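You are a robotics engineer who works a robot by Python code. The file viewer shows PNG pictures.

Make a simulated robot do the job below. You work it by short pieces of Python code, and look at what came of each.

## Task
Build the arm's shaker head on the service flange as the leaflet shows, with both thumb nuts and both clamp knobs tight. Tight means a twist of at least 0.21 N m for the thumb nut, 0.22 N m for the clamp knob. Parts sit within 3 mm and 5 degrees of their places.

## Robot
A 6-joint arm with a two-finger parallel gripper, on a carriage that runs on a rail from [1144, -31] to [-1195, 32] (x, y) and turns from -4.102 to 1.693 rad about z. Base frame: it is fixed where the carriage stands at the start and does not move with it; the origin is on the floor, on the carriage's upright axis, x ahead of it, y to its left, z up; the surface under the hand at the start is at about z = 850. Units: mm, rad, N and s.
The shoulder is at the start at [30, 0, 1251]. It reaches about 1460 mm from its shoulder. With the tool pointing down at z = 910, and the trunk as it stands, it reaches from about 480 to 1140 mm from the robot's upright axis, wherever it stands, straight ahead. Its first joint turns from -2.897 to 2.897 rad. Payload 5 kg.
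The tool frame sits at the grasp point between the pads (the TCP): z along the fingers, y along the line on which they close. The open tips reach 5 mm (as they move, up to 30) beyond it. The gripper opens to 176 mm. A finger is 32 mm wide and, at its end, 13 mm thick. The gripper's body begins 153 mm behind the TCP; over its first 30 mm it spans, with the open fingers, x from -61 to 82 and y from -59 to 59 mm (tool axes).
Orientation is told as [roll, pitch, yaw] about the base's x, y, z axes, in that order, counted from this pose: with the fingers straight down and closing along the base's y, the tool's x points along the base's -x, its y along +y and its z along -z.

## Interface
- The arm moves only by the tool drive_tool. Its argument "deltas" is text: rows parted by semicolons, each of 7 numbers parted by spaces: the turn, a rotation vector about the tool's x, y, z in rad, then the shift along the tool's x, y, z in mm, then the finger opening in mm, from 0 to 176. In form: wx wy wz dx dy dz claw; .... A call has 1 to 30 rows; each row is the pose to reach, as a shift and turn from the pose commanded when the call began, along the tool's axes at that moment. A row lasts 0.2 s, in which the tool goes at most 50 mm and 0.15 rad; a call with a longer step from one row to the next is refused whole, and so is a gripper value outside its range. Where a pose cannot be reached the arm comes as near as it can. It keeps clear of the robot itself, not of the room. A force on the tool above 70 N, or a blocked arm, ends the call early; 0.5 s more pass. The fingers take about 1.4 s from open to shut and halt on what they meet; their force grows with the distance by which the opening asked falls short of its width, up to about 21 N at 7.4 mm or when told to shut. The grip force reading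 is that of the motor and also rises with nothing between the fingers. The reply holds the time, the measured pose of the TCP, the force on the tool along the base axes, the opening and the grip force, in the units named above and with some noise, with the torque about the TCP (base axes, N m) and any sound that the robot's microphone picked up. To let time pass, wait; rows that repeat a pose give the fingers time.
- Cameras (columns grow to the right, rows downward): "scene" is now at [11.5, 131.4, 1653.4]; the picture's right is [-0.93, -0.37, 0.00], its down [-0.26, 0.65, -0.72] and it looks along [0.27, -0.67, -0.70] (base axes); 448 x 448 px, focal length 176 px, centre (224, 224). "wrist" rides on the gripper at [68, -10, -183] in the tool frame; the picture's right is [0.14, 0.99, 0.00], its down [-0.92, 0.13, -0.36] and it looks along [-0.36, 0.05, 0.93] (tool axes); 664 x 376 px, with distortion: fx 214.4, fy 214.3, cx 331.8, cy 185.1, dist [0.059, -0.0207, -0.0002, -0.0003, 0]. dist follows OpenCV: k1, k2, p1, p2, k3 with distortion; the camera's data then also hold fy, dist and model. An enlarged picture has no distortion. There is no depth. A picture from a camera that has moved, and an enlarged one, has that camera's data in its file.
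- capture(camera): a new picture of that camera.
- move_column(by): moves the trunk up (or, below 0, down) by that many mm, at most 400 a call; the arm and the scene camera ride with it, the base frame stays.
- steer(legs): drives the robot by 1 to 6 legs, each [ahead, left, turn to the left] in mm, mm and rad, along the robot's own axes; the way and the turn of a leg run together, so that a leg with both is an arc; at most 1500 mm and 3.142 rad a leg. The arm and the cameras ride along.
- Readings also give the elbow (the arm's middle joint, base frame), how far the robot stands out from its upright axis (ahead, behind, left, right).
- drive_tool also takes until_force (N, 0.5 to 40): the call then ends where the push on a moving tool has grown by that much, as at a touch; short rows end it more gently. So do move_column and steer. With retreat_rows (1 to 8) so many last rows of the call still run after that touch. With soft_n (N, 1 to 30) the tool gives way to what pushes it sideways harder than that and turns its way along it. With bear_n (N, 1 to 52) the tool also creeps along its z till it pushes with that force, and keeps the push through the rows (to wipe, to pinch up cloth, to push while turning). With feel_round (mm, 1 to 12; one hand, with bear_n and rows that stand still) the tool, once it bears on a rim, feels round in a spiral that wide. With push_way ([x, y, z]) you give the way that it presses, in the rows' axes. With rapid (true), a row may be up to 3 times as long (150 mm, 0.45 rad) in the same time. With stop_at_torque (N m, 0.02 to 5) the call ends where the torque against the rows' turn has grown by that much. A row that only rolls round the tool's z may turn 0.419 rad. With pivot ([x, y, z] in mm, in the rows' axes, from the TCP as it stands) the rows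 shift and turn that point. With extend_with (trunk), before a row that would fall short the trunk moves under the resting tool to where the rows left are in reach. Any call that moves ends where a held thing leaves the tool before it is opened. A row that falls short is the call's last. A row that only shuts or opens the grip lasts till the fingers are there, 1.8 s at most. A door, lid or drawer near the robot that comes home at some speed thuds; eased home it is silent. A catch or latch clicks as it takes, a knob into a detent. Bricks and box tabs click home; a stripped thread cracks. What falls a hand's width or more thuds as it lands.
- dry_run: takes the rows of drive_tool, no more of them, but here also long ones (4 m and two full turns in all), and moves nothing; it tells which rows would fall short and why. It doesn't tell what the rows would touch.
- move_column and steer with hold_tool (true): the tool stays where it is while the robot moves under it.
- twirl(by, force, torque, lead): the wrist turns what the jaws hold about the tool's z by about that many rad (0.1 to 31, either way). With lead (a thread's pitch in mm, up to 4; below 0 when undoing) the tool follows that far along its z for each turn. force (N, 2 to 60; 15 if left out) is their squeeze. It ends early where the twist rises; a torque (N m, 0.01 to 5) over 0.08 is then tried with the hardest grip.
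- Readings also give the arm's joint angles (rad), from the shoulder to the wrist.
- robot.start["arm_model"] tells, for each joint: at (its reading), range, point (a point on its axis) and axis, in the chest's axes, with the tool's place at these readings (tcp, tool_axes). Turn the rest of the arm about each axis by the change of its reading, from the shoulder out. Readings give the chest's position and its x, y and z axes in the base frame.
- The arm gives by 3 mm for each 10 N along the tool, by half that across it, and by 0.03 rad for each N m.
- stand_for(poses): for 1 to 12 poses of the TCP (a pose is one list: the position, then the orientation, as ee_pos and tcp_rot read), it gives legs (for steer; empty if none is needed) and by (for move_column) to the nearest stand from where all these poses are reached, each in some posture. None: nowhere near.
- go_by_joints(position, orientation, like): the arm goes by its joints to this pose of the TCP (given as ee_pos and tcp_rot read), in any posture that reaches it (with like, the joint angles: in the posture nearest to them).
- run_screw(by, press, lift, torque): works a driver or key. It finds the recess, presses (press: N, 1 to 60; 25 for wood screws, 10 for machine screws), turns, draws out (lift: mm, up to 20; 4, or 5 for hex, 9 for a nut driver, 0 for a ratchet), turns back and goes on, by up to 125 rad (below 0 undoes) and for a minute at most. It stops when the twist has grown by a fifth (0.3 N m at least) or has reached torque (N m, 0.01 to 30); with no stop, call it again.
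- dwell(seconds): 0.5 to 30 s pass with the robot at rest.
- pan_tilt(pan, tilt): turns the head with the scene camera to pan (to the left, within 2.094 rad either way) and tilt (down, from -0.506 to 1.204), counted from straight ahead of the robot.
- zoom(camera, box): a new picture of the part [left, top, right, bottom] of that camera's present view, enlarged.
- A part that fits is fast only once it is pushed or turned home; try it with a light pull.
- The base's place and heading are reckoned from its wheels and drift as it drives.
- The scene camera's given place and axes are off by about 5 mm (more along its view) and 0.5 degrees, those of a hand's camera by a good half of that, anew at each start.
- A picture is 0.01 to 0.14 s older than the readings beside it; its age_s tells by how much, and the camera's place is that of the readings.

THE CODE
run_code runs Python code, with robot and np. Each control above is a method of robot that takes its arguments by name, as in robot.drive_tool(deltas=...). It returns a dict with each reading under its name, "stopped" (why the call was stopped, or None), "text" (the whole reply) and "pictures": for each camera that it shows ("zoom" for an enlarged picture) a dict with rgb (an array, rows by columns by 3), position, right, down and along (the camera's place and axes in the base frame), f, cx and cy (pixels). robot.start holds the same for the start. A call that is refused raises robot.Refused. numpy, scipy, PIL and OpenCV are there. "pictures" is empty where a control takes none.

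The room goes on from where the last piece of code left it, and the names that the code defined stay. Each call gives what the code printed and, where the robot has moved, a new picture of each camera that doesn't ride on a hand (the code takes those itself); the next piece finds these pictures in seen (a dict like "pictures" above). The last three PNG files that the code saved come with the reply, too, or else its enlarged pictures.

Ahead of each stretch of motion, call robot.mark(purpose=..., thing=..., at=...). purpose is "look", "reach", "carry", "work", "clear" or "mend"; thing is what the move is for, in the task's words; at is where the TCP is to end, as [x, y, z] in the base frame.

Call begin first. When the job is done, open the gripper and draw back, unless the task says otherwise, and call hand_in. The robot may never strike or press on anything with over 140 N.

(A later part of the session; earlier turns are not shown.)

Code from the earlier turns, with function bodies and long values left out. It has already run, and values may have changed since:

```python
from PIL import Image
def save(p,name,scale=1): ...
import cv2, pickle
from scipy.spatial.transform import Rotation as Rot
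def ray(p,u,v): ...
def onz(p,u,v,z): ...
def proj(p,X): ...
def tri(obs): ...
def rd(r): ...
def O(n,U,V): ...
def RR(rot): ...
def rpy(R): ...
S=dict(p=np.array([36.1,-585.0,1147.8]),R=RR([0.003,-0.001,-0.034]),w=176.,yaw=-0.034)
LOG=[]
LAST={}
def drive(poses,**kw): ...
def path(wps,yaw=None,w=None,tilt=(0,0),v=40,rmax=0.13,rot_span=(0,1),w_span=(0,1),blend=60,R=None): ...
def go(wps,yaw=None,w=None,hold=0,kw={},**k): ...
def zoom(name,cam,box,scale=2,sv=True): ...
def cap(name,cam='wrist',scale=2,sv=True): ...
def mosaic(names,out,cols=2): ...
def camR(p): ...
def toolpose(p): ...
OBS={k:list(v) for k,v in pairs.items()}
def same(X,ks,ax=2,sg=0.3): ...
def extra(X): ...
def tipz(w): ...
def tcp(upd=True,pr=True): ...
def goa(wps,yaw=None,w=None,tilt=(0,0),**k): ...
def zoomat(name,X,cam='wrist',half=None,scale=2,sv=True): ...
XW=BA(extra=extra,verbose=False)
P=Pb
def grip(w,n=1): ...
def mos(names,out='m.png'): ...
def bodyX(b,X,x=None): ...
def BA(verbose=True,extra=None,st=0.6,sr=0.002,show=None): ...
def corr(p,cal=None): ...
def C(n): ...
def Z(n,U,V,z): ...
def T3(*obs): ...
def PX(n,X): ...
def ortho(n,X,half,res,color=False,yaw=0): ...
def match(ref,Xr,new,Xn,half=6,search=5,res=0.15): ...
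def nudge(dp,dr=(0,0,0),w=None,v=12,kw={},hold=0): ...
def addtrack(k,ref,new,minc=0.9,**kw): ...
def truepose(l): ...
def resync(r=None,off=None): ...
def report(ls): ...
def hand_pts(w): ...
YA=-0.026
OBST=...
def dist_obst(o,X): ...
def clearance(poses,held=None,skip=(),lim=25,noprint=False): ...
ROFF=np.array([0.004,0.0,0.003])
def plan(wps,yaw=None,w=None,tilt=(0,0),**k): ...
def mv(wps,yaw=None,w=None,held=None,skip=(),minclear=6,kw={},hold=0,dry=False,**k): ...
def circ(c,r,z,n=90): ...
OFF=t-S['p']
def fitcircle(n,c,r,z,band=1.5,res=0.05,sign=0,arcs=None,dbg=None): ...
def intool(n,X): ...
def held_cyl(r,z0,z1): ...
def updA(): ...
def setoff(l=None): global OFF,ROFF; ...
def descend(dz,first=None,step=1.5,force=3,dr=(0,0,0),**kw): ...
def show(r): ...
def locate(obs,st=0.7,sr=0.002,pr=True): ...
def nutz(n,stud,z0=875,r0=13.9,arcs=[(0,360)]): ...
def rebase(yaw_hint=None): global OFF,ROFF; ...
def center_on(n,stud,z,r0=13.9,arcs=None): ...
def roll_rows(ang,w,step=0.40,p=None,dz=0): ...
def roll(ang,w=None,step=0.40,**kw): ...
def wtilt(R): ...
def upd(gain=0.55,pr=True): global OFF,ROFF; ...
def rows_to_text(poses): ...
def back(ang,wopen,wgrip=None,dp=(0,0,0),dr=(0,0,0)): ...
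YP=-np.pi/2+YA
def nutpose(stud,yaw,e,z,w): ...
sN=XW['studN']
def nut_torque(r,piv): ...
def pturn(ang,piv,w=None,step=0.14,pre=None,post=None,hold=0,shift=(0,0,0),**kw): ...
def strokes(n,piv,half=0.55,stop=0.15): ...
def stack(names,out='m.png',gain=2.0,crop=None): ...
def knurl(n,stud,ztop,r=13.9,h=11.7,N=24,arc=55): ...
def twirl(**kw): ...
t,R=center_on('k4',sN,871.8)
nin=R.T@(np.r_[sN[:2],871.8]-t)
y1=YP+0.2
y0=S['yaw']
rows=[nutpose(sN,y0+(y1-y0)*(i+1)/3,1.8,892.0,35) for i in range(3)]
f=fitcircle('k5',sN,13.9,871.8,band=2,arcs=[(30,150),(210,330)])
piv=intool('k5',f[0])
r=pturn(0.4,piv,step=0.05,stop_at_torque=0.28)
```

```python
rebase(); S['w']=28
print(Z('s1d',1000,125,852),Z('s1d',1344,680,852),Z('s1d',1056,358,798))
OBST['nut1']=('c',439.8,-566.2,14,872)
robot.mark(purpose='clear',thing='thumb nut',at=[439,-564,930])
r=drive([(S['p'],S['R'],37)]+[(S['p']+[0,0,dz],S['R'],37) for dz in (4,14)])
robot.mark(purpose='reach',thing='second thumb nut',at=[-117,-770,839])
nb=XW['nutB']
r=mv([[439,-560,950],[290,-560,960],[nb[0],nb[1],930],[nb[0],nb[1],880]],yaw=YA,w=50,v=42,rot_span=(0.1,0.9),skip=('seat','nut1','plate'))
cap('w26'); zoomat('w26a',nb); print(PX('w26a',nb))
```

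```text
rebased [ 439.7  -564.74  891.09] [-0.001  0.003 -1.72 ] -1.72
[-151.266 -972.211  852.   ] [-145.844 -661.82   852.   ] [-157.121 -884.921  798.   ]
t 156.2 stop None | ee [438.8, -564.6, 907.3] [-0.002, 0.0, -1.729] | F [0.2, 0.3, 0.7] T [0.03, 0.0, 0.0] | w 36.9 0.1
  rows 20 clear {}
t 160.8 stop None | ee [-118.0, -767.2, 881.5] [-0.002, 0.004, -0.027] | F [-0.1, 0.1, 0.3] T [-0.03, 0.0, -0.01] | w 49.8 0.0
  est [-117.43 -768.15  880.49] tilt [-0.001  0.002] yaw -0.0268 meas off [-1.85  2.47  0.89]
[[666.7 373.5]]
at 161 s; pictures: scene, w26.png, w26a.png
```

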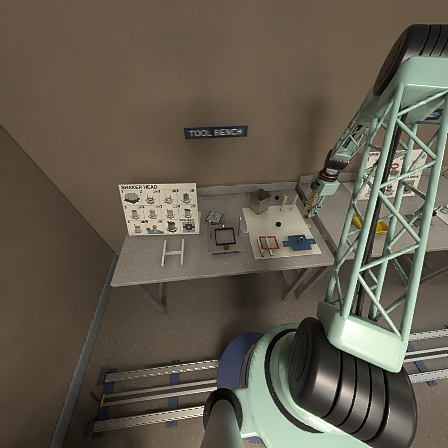

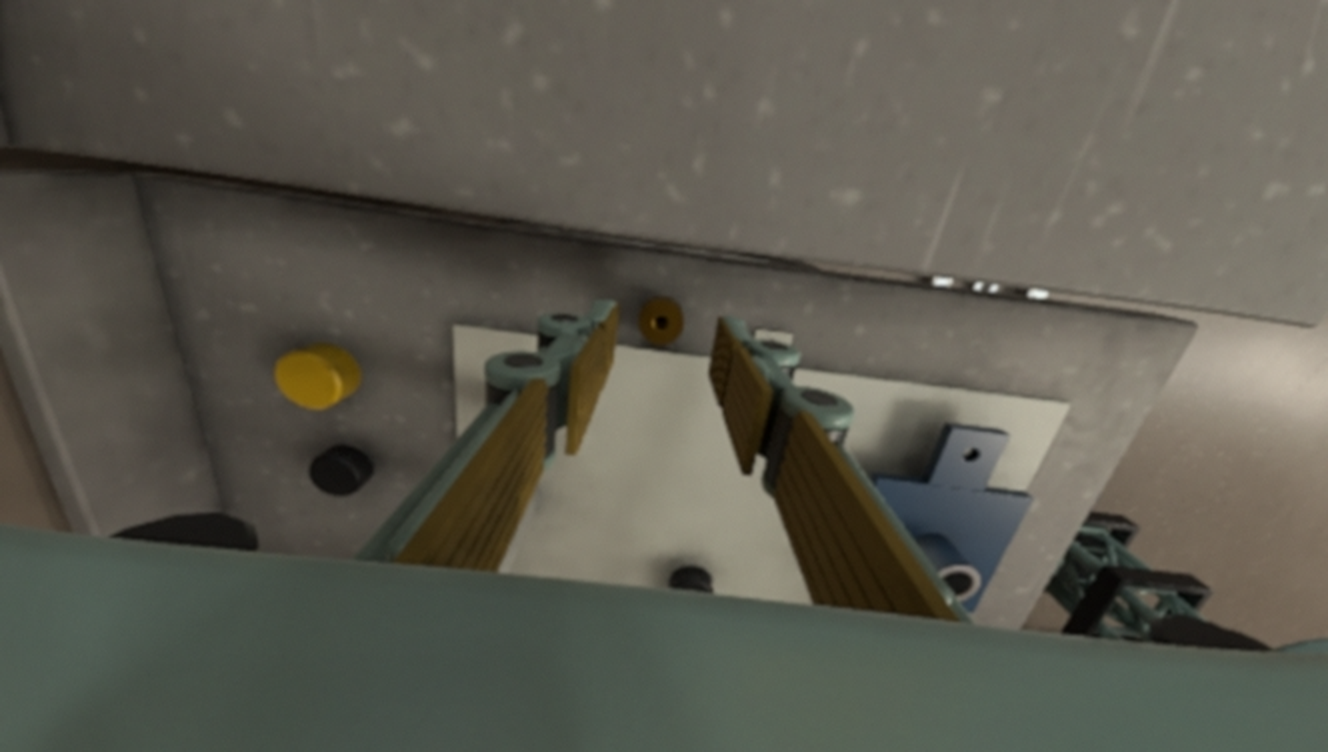

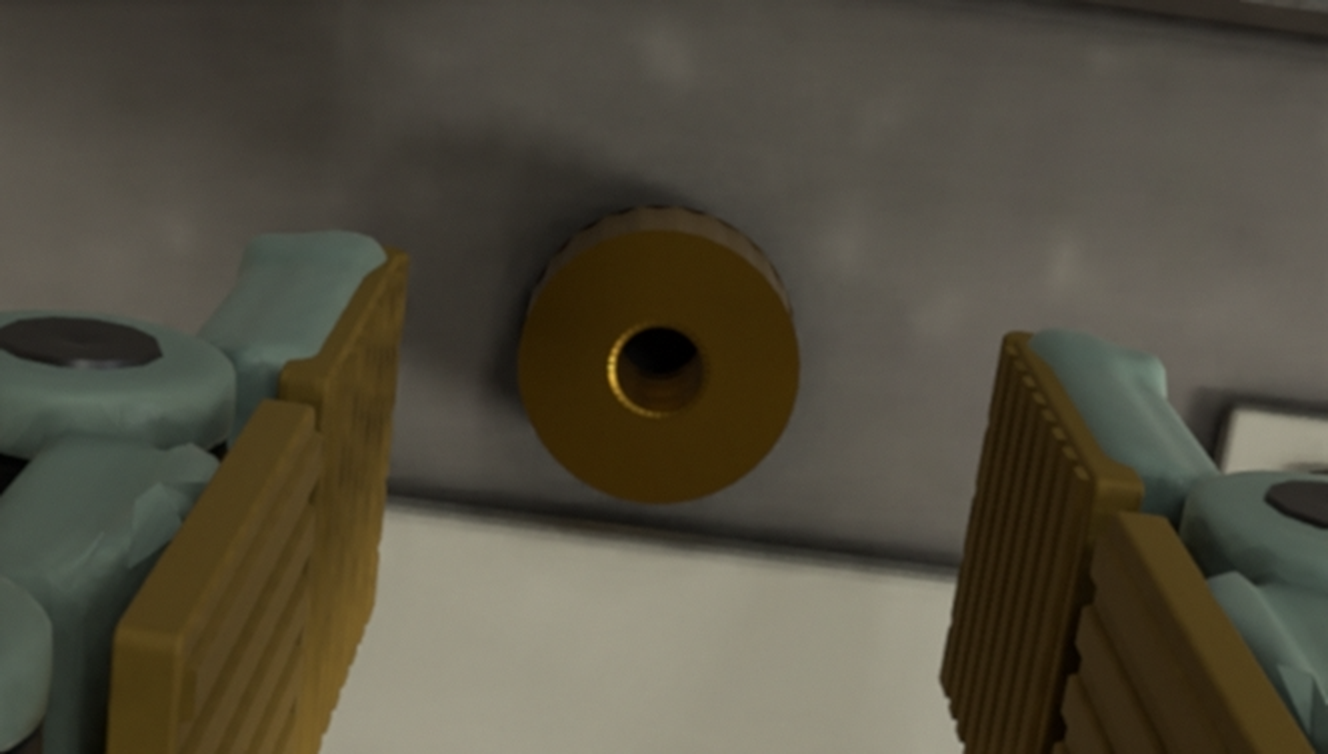

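```python
zoom('w26b','wrist',[110,160,250,260]); zoom('w26c','wrist',[420,190,560,310]); zoom('w26d','wrist',[190,140,300,202],sv=False)
print('edge',Z('w26',660,240,852),Z('w26',400,205,852))
def fitz(n,c,r,z,arcs=None):
    for i in range(3):
        f=fitcircle(n,c,r,z,band=2,arcs=arcs); cz=C(n)['position'][2]; c=f[0]; znew=cz-(cz-z)*r/f[1]; c=C(n)['position']+(c-C(n)['position'])*r/f[1]; z=znew
    return c,f[1:]
print('nutA ref',fitz('w9a',XW['nutA'],13.93,820))
c,q=fitz('w26a',nb,13.93,814.5); print(c,q,intool('w26a',c), T3(('w26a',658,368),('s1d',1097,540),('w1a',973,149)))
```

```text
edge [-166.275 -775.984  852.   ] [-167.528 -893.244  852.   ]
nutA ref (array([ 194.238, -706.079,  819.643]), (13.93, 0.062, 120))
[-116.169 -770.283  812.528] (13.93, 0.073, 118) [-1.485 -2.062 67.961] (array([-116.718, -770.09 ,  813.865]), [0.32, 0.23, 0.33])
at 161 s; pictures: w26b.png, w26c.png
```

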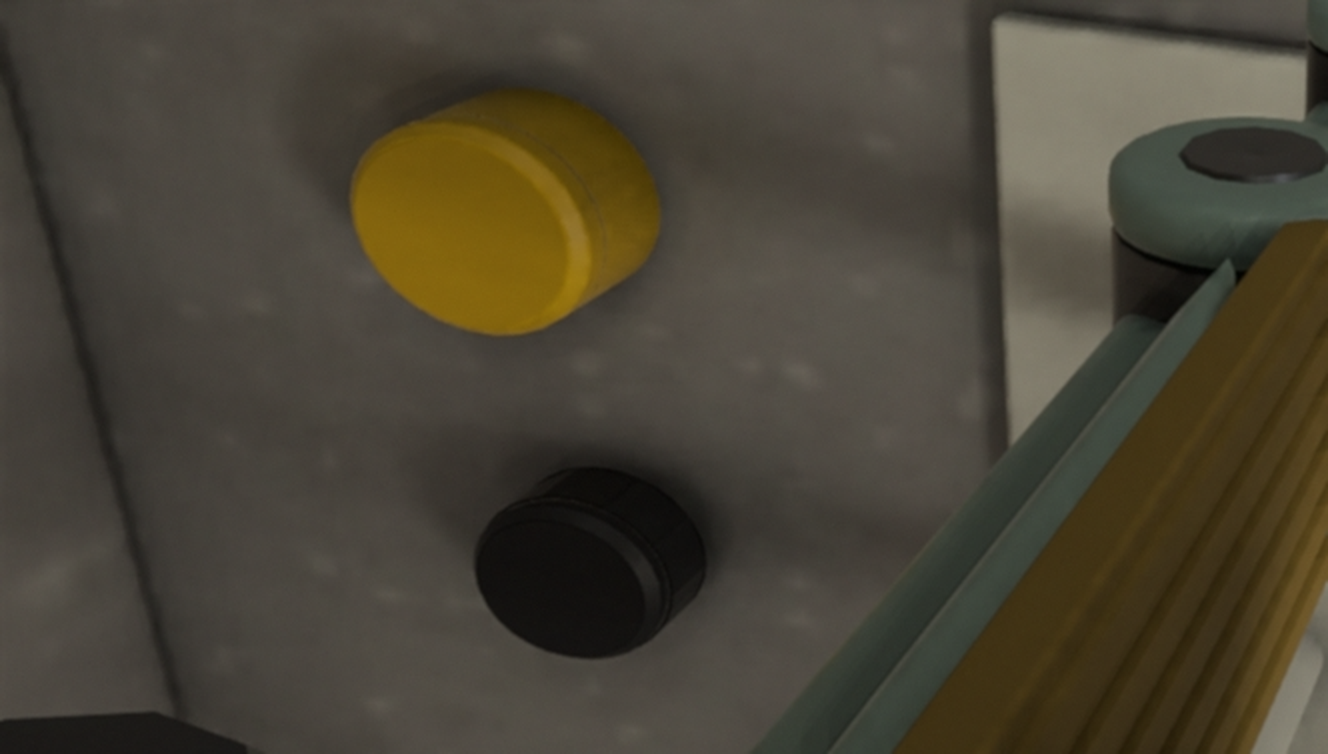

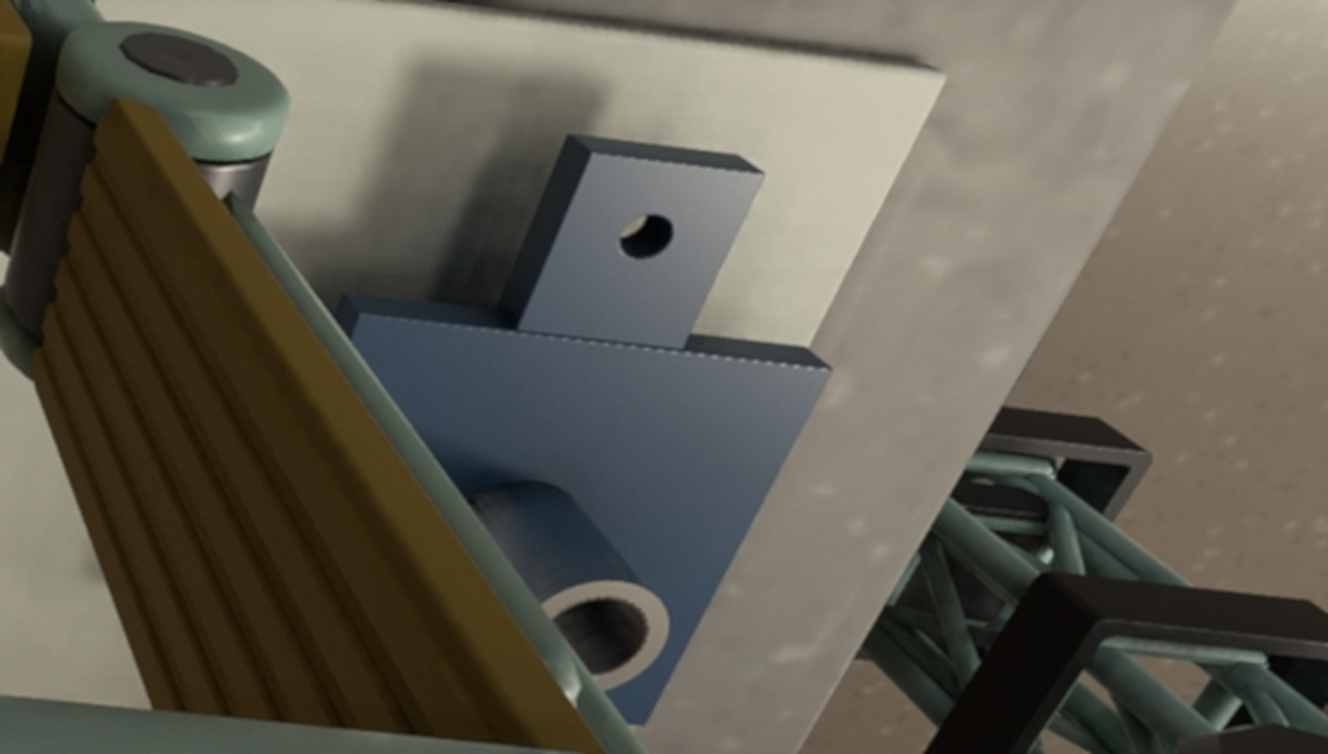

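```python
OBS['lidh1'].append(('w26c',646,236)); OBS['spout'].append(('w26c',601,635)); OBS['nutB'].append(('w26a',658,368))
t,R=truepose(len(LOG)-1); d=R@np.array([-1.35,-2.05,43.0]); d[:2]=(R@np.array([-1.35,-2.05,67.4]))[:2]
r=go([S['p']+d*[1,1,0.6],S['p']+d],w=40,v=15,R=S['R']); upd(0.5)
r=grip(18); upd(0.3)
zoom('w27a','wrist',[275,135,385,197])
c,q=fitz('w27a',nb,13.93,814,arcs=[(30,150),(210,330)]); NH=intool('w27a',c); print(c,q,NH)
print('ref A',intool('w10a',fitz('w10a',XW['nutA'],13.93,820,arcs=[(30,150),(210,330)])[0]))
```

```text
t 162.3 stop None | ee [-117.7, -769.3, 836.7] [0.003, 0.001, -0.028] | F [-0.2, -0.4, -0.1] T [0.0, -0.01, -0.01] | w 44.5 0.0
  est [-117.07 -769.57  836.9 ] tilt [0.002 0.001] yaw -0.0275 meas off [-2.56  2.76 -0.69]
t 162.9 stop None | ee [-117.7, -769.2, 836.6] [0.003, 0.001, -0.028] | F [0.1, 0.5, 0.5] T [-0.02, -0.03, 0.0] | w 27.8 19.4
    mean force: [0.16, 0.02, 0.43]
  est [-117.31 -769.33  836.69] tilt [0.003 0.001] yaw -0.0277 meas off [-2.59  2.86 -0.78]
[-117.679 -769.243  813.995] (13.93, 0.037, 78) [ 0.355 -0.    22.7  ]
ref A [ 0.116 -0.032 21.565]
at 163 s; pictures: scene, w27a.png
```

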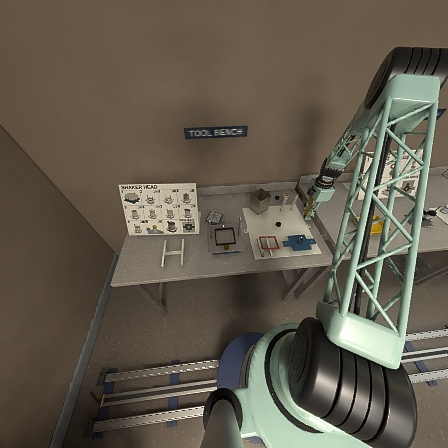

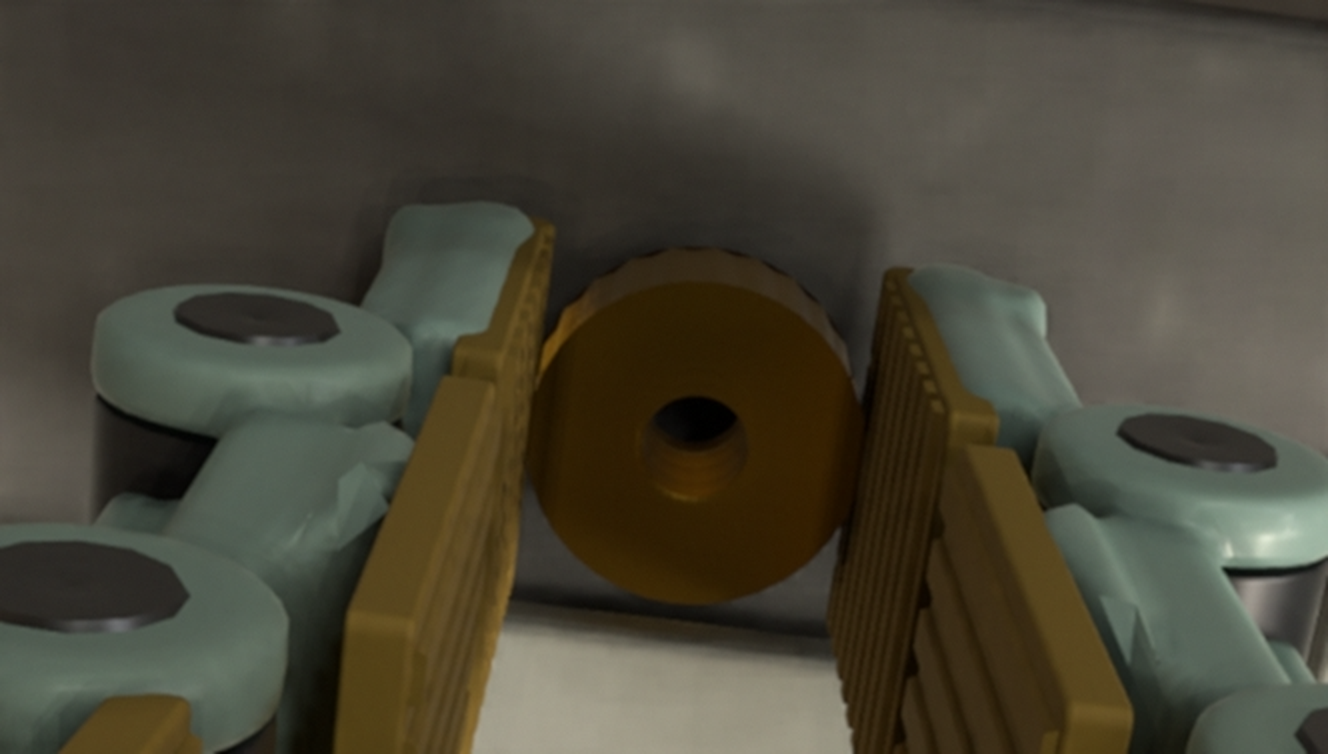

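```python
OBST.pop('nutB'); NH=np.array([0.45,0,22.4])
robot.mark(purpose='carry',thing='second thumb nut',at=[435.8,-718.5,900])
sF=XW['studF']; yaw=1.50
tgt=sF+[0,0,8+16.4]-RR([0,0,yaw])@NH; print(tgt)
r=mv([[-117,-770,905],[180,-728,940],[tgt[0],tgt[1],940],tgt],yaw=yaw,held=held_cyl(14,22,39),skip=('board','bench'),rot_span=(0.1,0.92),v=38,blend=45)
cap('w28'); zoomat('w28f',XW['svh2']+[15,-15,0],half=70); zoomat('w28d',XW['screwL'],sv=False); zoom('w28a','wrist',[268,122,398,196]); zoom('s28a','scene',[202,200,246,244],3)
for k in ['svh1','svh2','svh3','svh4']: print(k,PX('w28f',XW[k]))
```

```text
[ 435.808 -718.04   914.775]
  rows 20 clear {'seat': (10.4, 19), 'plate': (20.3, 19)}
t 167.4 stop None | ee [436.5, -718.7, 918.6] [-0.002, 0.004, 1.496] | F [-0.4, -0.3, -1.1] T [-0.03, -0.03, 0.06] | w 27.8 19.3
  est [ 436.11 -719.24  916.09] tilt [-0.003 -0.001] yaw 1.4977 meas off [-1.49  0.11  2.09]
svh1 [[1023.2   17.6]]
svh2 [[779.1 514.7]]
svh3 [[331.4 241.3]]
svh4 [[ 551.  -301.7]]
at 167 s; pictures: scene, w28f.png, w28a.png, s28a.png
```

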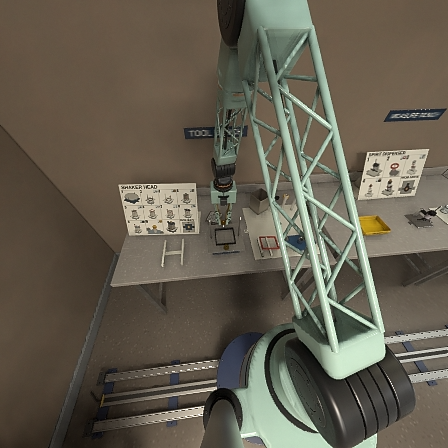

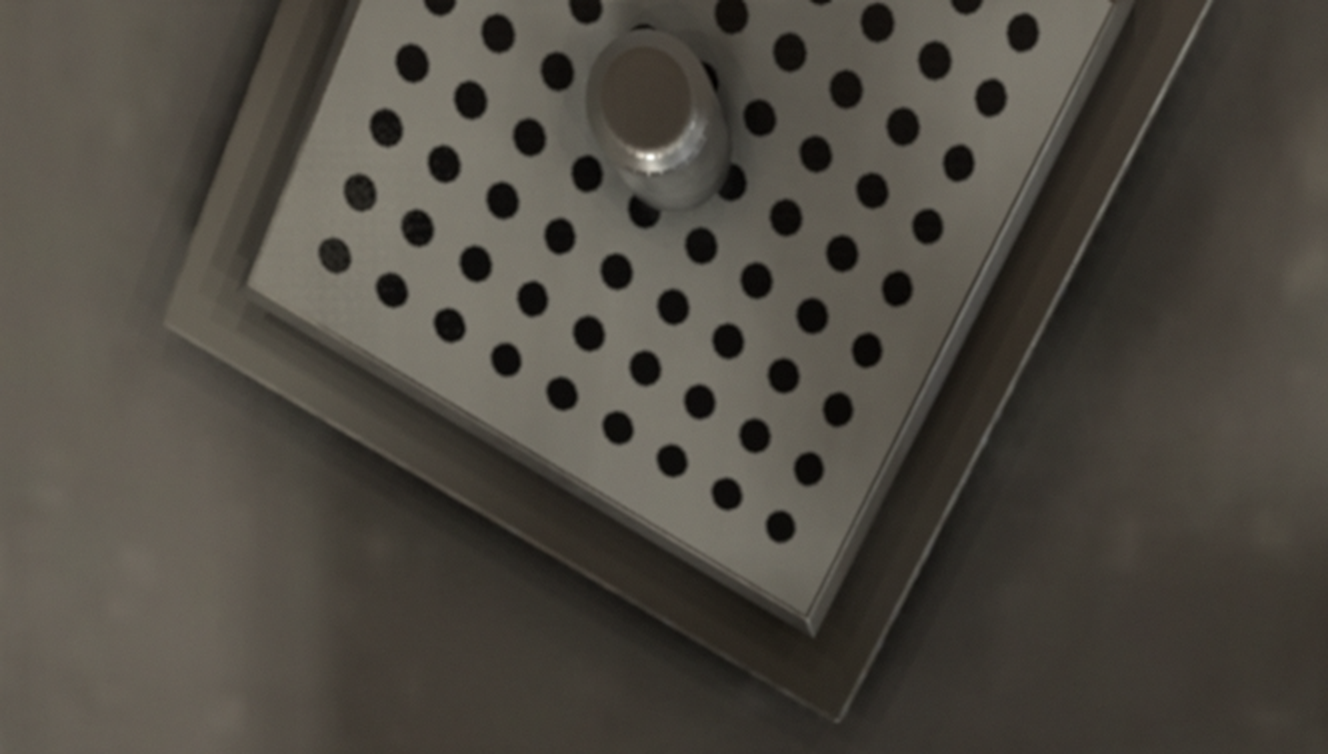

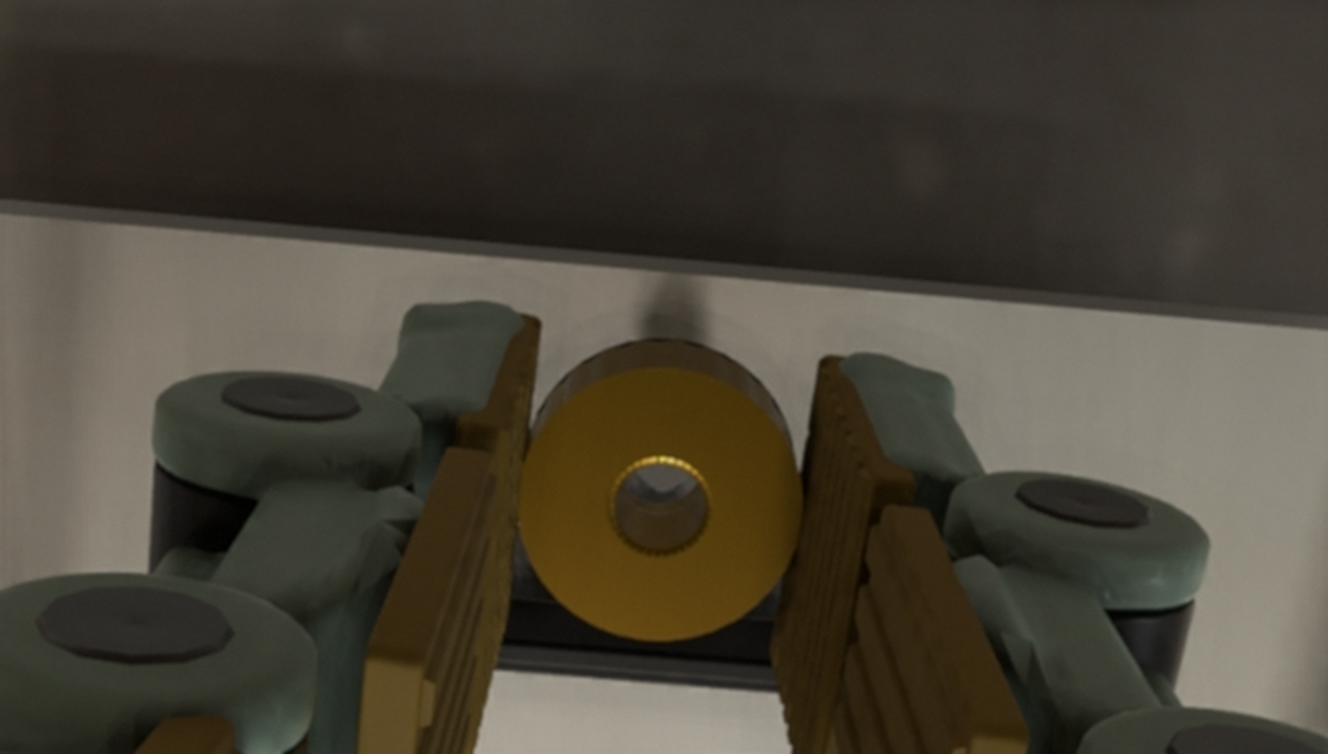

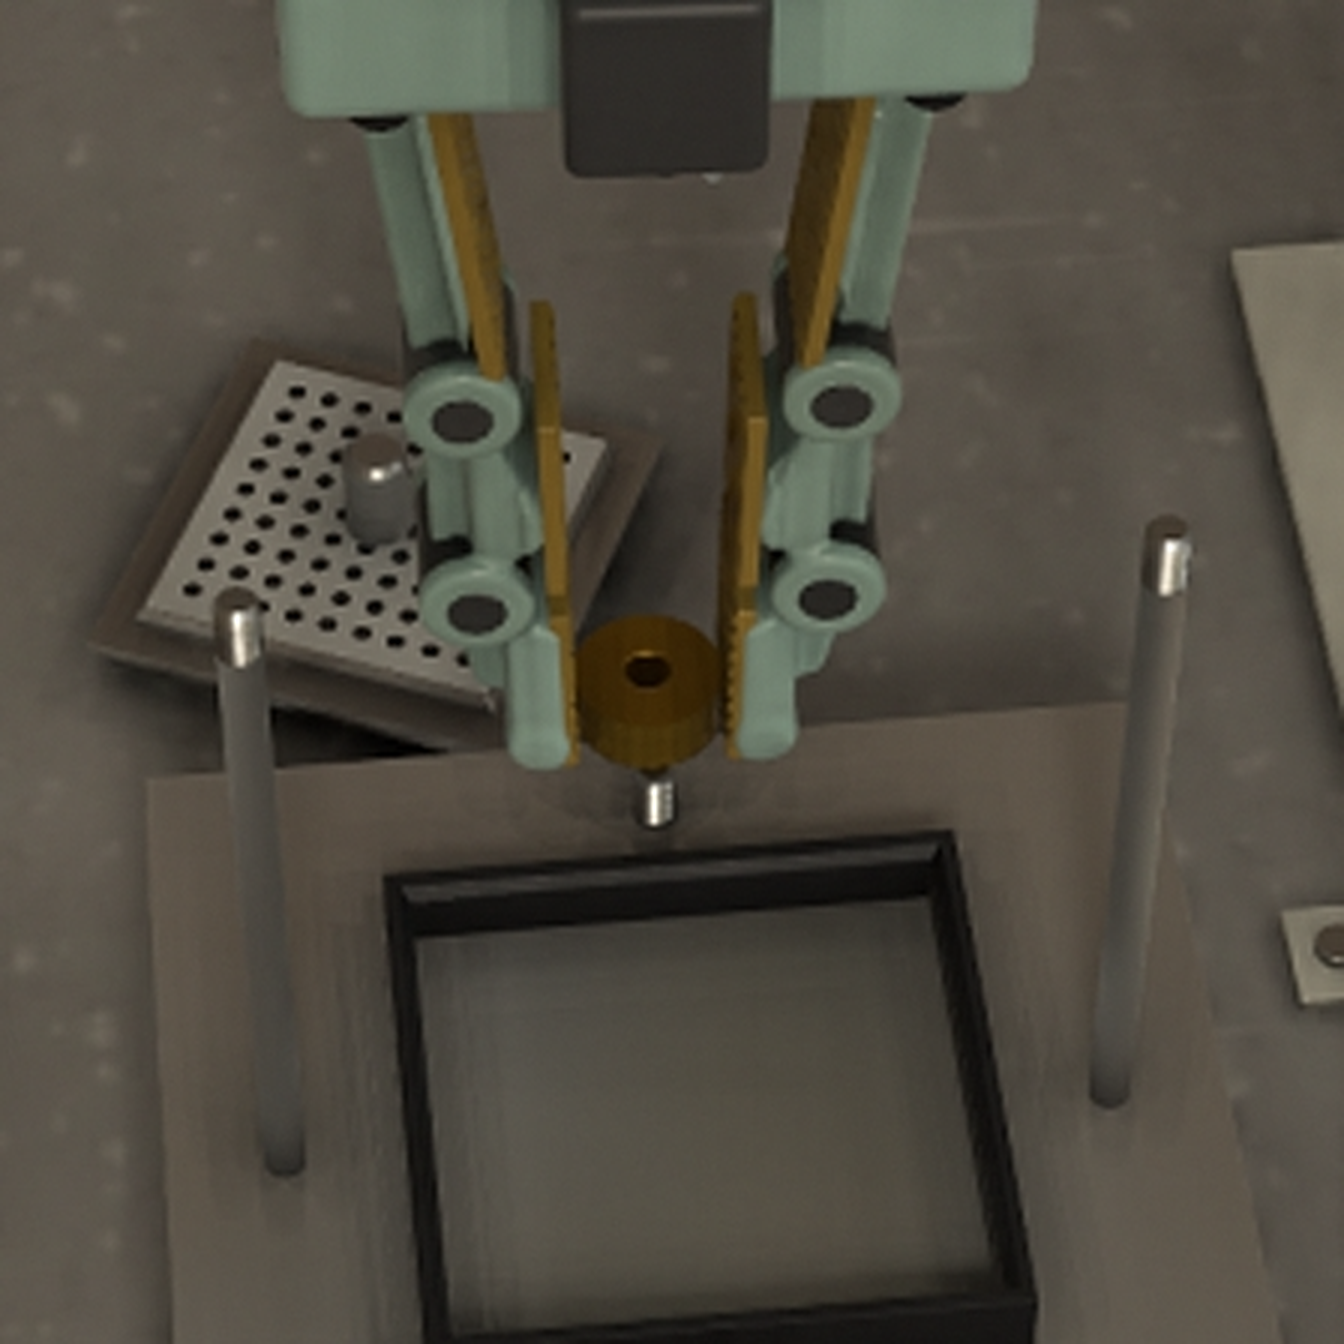

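```python
OBS['svh1'].append(('w28f',1022,32)); OBS['svh2'].append(('w28f',780,526)); OBS['svh3'].append(('w28f',335,255)); OBS['svk'].append(('w28f',646,97))
print(addtrack('screwL','w5d','w28d',half=4,minc=0.8))
BA(extra=extra,verbose=False,show=['studF','svk','svh1','svh2','svh3','svh4','lidh1','lidh2','spout','nutB'])
updA()
def fixframe(d):
    global ROFF
    S['R']=Rot.from_rotvec(d).as_matrix()@S['R']; S['yaw']+=d[2]; ROFF=ROFF-np.array(d)
fixframe([0,-0.004,-0.0045]); setoff()
t,R=truepose(len(LOG)-1); sF=XW['studF']; print(t,wtilt(R),OFF,ROFF)
c,q=fitz('w28a',t+R@NH,13.93,(t+R@NH)[2],arcs=[(30,150),(210,330)]); print(c,q,intool('w28a',c))
nt=t+R@NH; f=fitcircle('w28a',nt,13.9,nt[2],arcs=[(30,150),(210,330)]); print('offset',f[0]-sF,'scene',PX('s28a',f[0]),PX('s28a',sF),PX('s28a',sF-[0,0,8]),T3(('w28a',660,505),('s28a',646,668)))
```

```text
no match screwL 0.5232767462730408
(array([-0.003,  1.197,  0.   ]), 0.5232767462730408)
wrist [-1.135 -0.781  2.055] [-0.426  1.6    2.15 ] scene [3.451 3.931 2.265] [  2.443   2.725 -11.118] 
fing [  15.746    0.172   30.938   59.91  -225.262 -166.297] {51.5: np.float64(29.8), 136: np.float64(18.8), 176: np.float64(4.9)} cost 77.4 220
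 view 4 [-0.6 -0.7  1.6] [0.99 0.19 0.52]
 view 5 [-0.5 -0.9 -2.2] [-0.59 -0.2   0.77]
 view 6 [-0.6 -0.5 -0.9] [ 0.13 -0.06 -0.83]
 view 8 [ 0.6 -2.2  0.1] [ 0.67  0.3  -0.68]
 view 9 [ 2.8  3.4 -0.3] [-0.51 -0.22  0.07]
 view 12 [-0.3 -1.8  0.8] [-0.95  0.64 -0.56]
 view 43 [ 0.5 -0.2 -3.1] [ 0.62 -0.56  0.23]
 view 46 [ 0.9 -0.4 -0.1] [ 0.11  0.9  -0.04]
nutB [-117.18 -769.62  813.79] [0.6 0.5 1.3]
lidh1 [ -56.2  -569.16  827.71] [0.6 0.6 1.1]
lidh2 [  95.07 -573.07  827.76] [0.5 0.5 1. ]
spout [  18.99 -570.62  856.24] [0.7 0.6 1.1]
studF [ 435.73 -718.63  867.64] [0.3 0.3 1. ]
svh1 [ 438.2  -852.62  813.94] [0.4 0.5 1.1]
svh2 [ 464.98 -797.9   814.02] [0.4 0.4 1.1]
svh3 [ 519.53 -824.7   814.04] [0.5 0.5 1.1]
svh4 [ 492.8  -879.34  814.09] [0.4 0.6 1.1]
svk [ 478.83 -839.08  835.56] [0.4 0.5 1.1]
[('f-1-1t136', 'w2b', array([ 0.6, -3.7]))]
[ 436.111 -720.852  916.396] [-0.004 -0.001] [-1.727 -0.511  1.317] [-0.001  0.003 -0.   ]
[ 436.178 -721.484  894.729] (13.94, 0.031, 76) [ 0.533 -0.075 21.669]
offset [ 0.452 -2.62  26.358] scene [[647.  668.9]] [[651.4 769.6]] [[651.5 796.4]] (array([ 436.267, -721.521,  893.973]), [0.08, 0.08])
at 167 s; pictures: none, as the robot has not moved
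```

```python
zoom('w28b','wrist',[312,160,352,183])
def overlay(n,curves,out='m.png',gain=1.6):
    im=np.clip(np.asarray(Image.open(n+'.png').convert('RGB')).astype(float)*gain,0,255).astype(np.uint8).copy()
    for X in curves:
        for u,v in PX(n,X): cv2.circle(im,(int(round(u*16-8)),int(round(v*16-8))),20,(0,255,0),-1,cv2.LINE_AA,4)
    Image.fromarray(im).save(out)
overlay('w28b',[circ(sF,2.9,sF[2],24),circ(sF,4,sF[2]-1.2,24)])
```

```text
at 167 s; pictures: w28b.png, m.png
```

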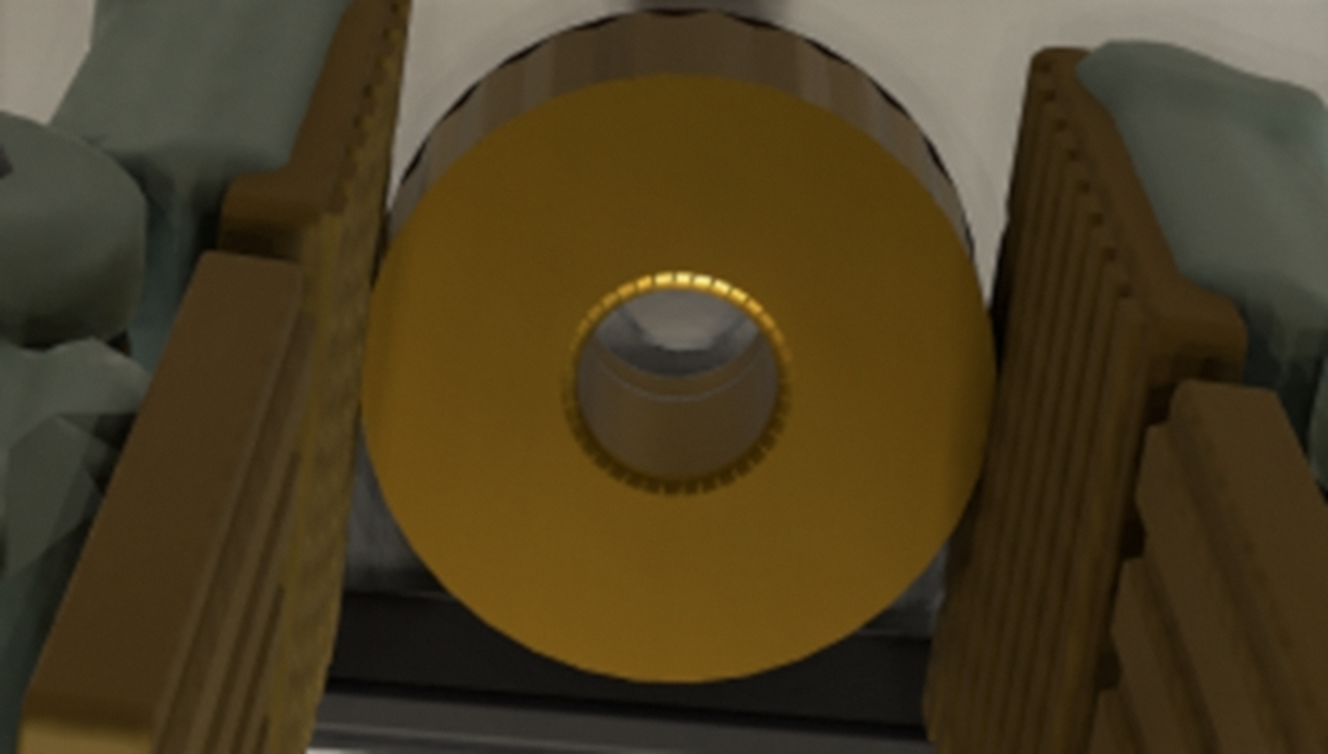

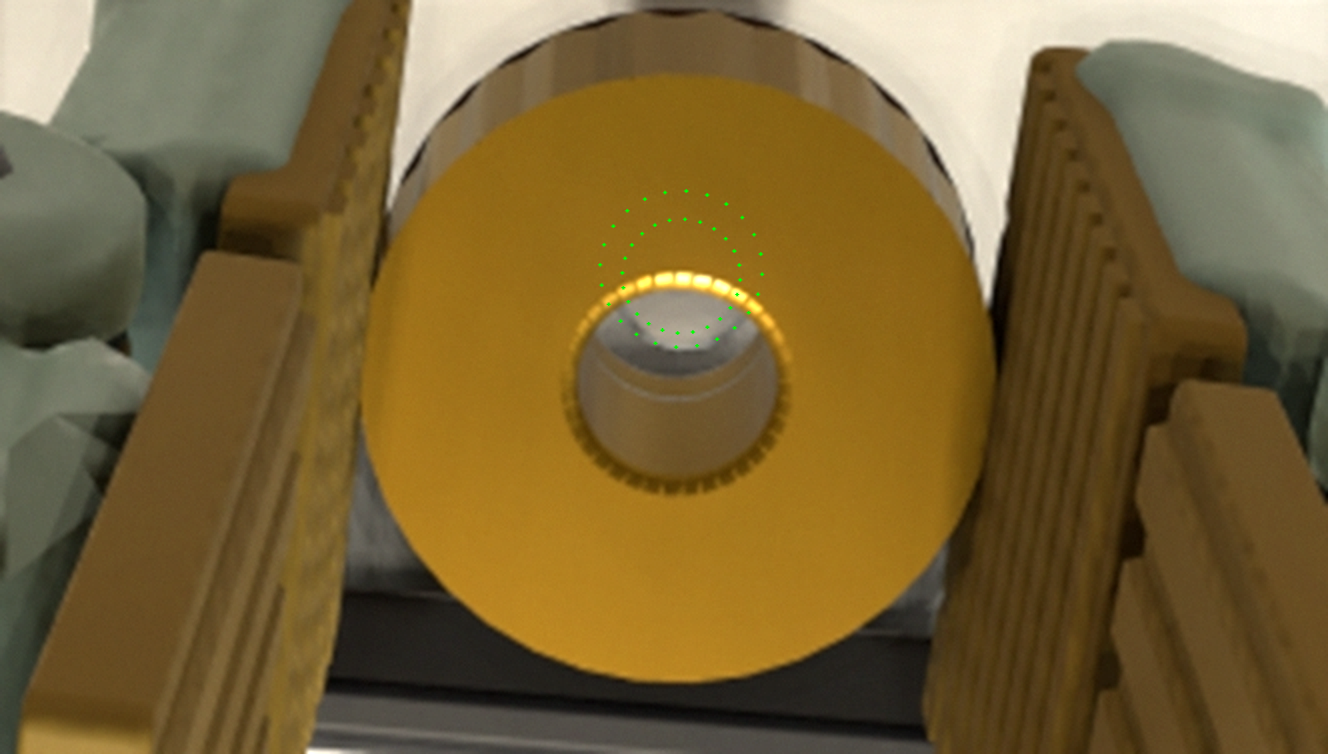

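```python
NH=np.array([0.4,-0.05,22.2])
r=descend(5.5,first=[-0.45,2.6,-5],step=1.4,force=3)
zoom('w29b','wrist',[312,160,352,183]); zoom('w29f','wrist',[230,40,370,119],sv=False)
def autoloc(items,**kw):
    obs=[]
    for k,ref,new in items:
        refo=[o for o in OBS[k] if o[0]==ref][0]; Xr=Z(*refo,XW[k][2]); uv=PX(new,XW[k])[0]; H,W=np.asarray(P[new]['rgb']).shape[:2]
        if not(30<uv[0]<2*W-30 and 30<uv[1]<2*H-30): continue
        off,c=match(ref,Xr,new,XW[k],half=3.2,search=3,res=0.1)
        if c>0.85: obs.append((XW[k],new,*PX(new,XW[k]+off)[0]))
    print(len(obs),'marks'); return locate(obs,**kw)
t,R=autoloc([(k,'w28f','w29f') for k in ['svh1','svh2','svh3']]); nt=t+R@NH; print('offset',nt-sF)
overlay('w29b',[circ(sF,2.95,sF[2],24),circ(sF,4,sF[2]-1.2,24)])
```

```text
t 168.8 stop None | ee [436.1, -717.8, 905.1] [0.001, 0.003, 1.494] | F [-0.2, 0.0, -0.8] T [0.04, -0.05, -0.02] | w 27.8 19.5
  est [ 435.74 -718.48  905.13] tilt [-0.004  0.   ] yaw 1.4957 meas off [-1.53 -1.08 -0.6 ]
2 marks
located [ 436.21 -718.29  905.23] [-0.     0.004  1.496] moved [0.47 0.19 0.1 ] res [-0.2  0.3 -0.1 -0.2]
offset [ 0.507 -0.14  15.387]
at 169 s; pictures: scene, w29b.png, m.png
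```

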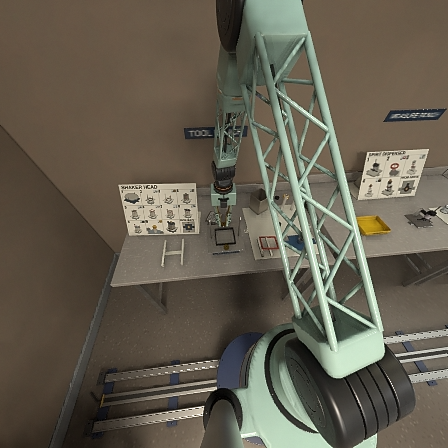

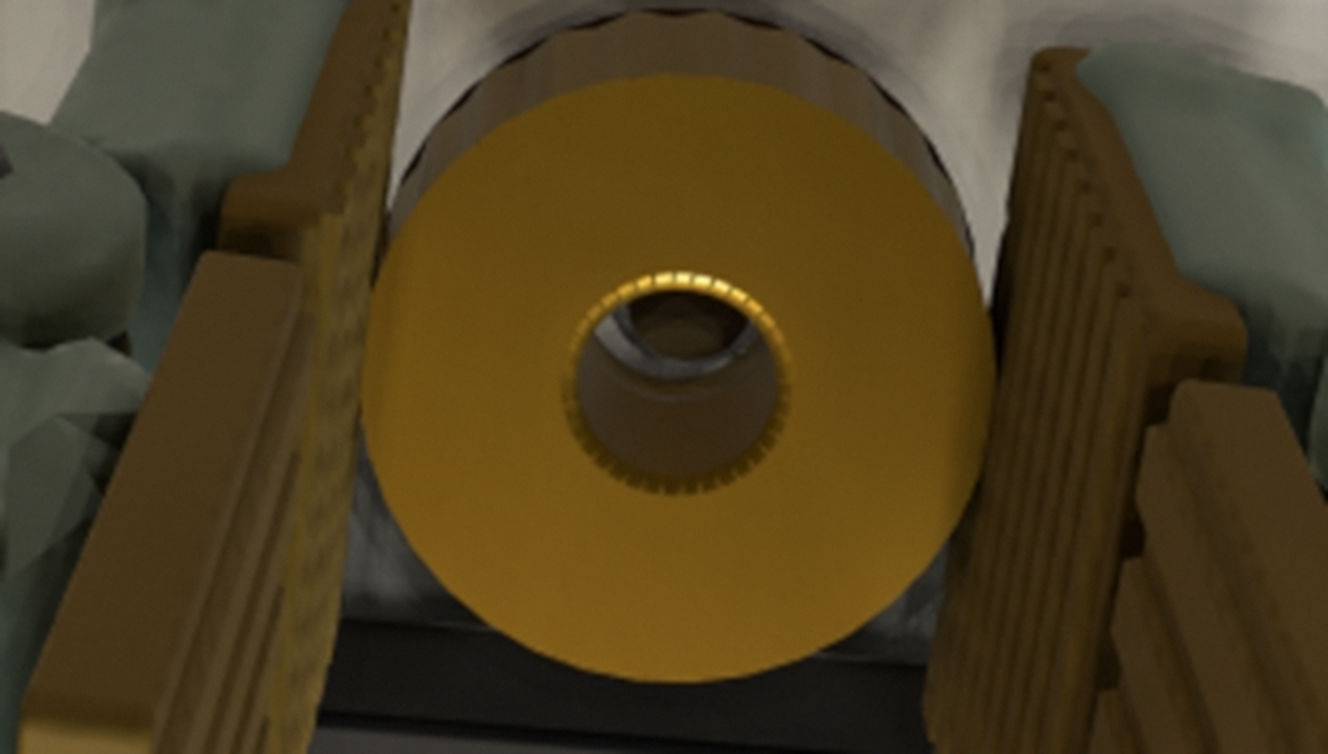

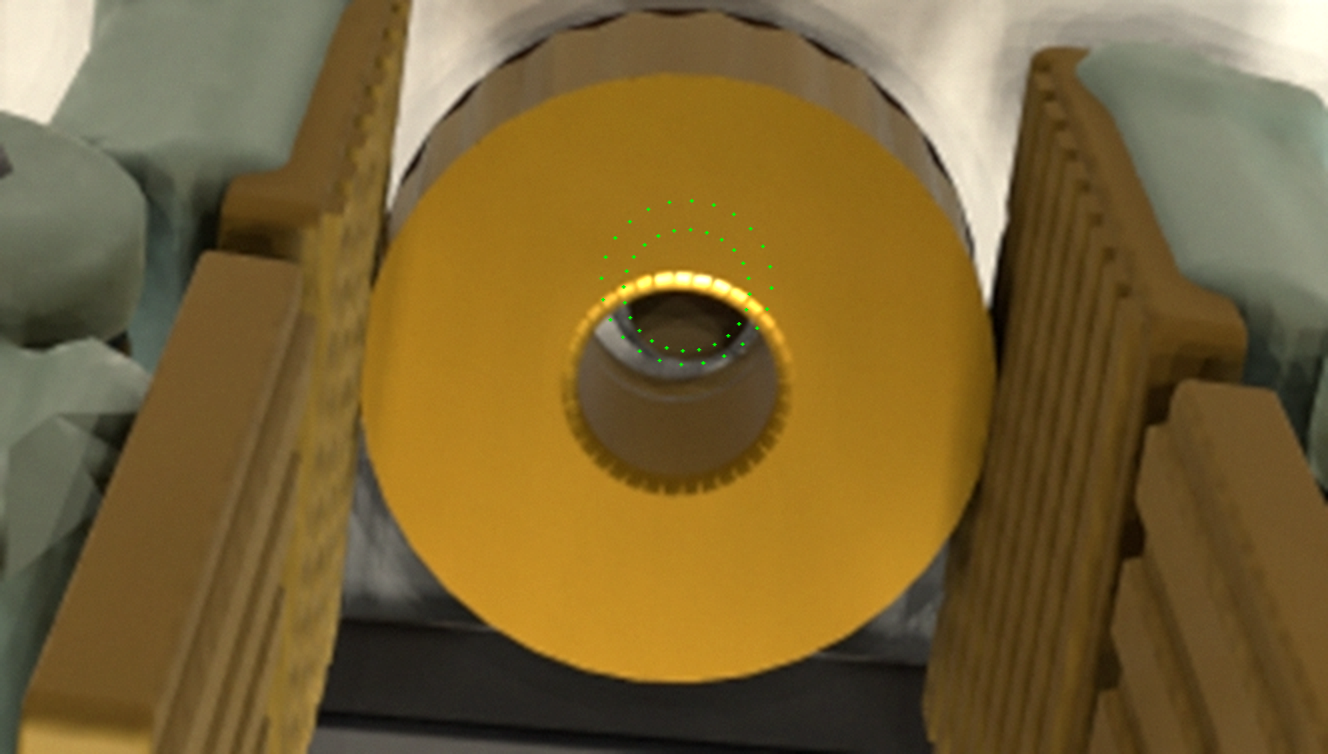

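```python
r=descend(7.5,first=[-0.5,0.3,-0.4],step=0.7,force=3)
zoom('w30b','wrist',[312,160,352,183]); zoom('w30f','wrist',[215,25,405,132],sv=False)
t,R=autoloc([(k,'w28f','w30f') for k in ['svh1','svh2','svh3']]); nt=t+R@NH; print('offset',nt-sF,nt)
zoom('s30a','scene',[202,200,246,244],3)
```

```text
t 171.3 stop stopped in row 10: the force on the tool changed by as much as was ask | ee [434.9, -718.5, 899.3] [0.0, 0.003, 1.495] | F [1.4, -0.9, -0.7] T [0.0, -0.02, -0.02] | w 27.8 19.2
  est [ 435.71 -718.18  899.01] tilt [-0.004 -0.   ] yaw 1.4964 meas off [-1.19 -1.02  0.65]
2 marks
located [ 435.72 -718.15  899.15] [-0.001  0.004  1.496] moved [0.01 0.03 0.14] res [ 0.2  0.5 -0.2 -0.4]
offset [ 0.019 -0.005  9.314] [ 435.749 -718.639  876.954]
at 171 s; pictures: scene, w30b.png, s30a.png
```

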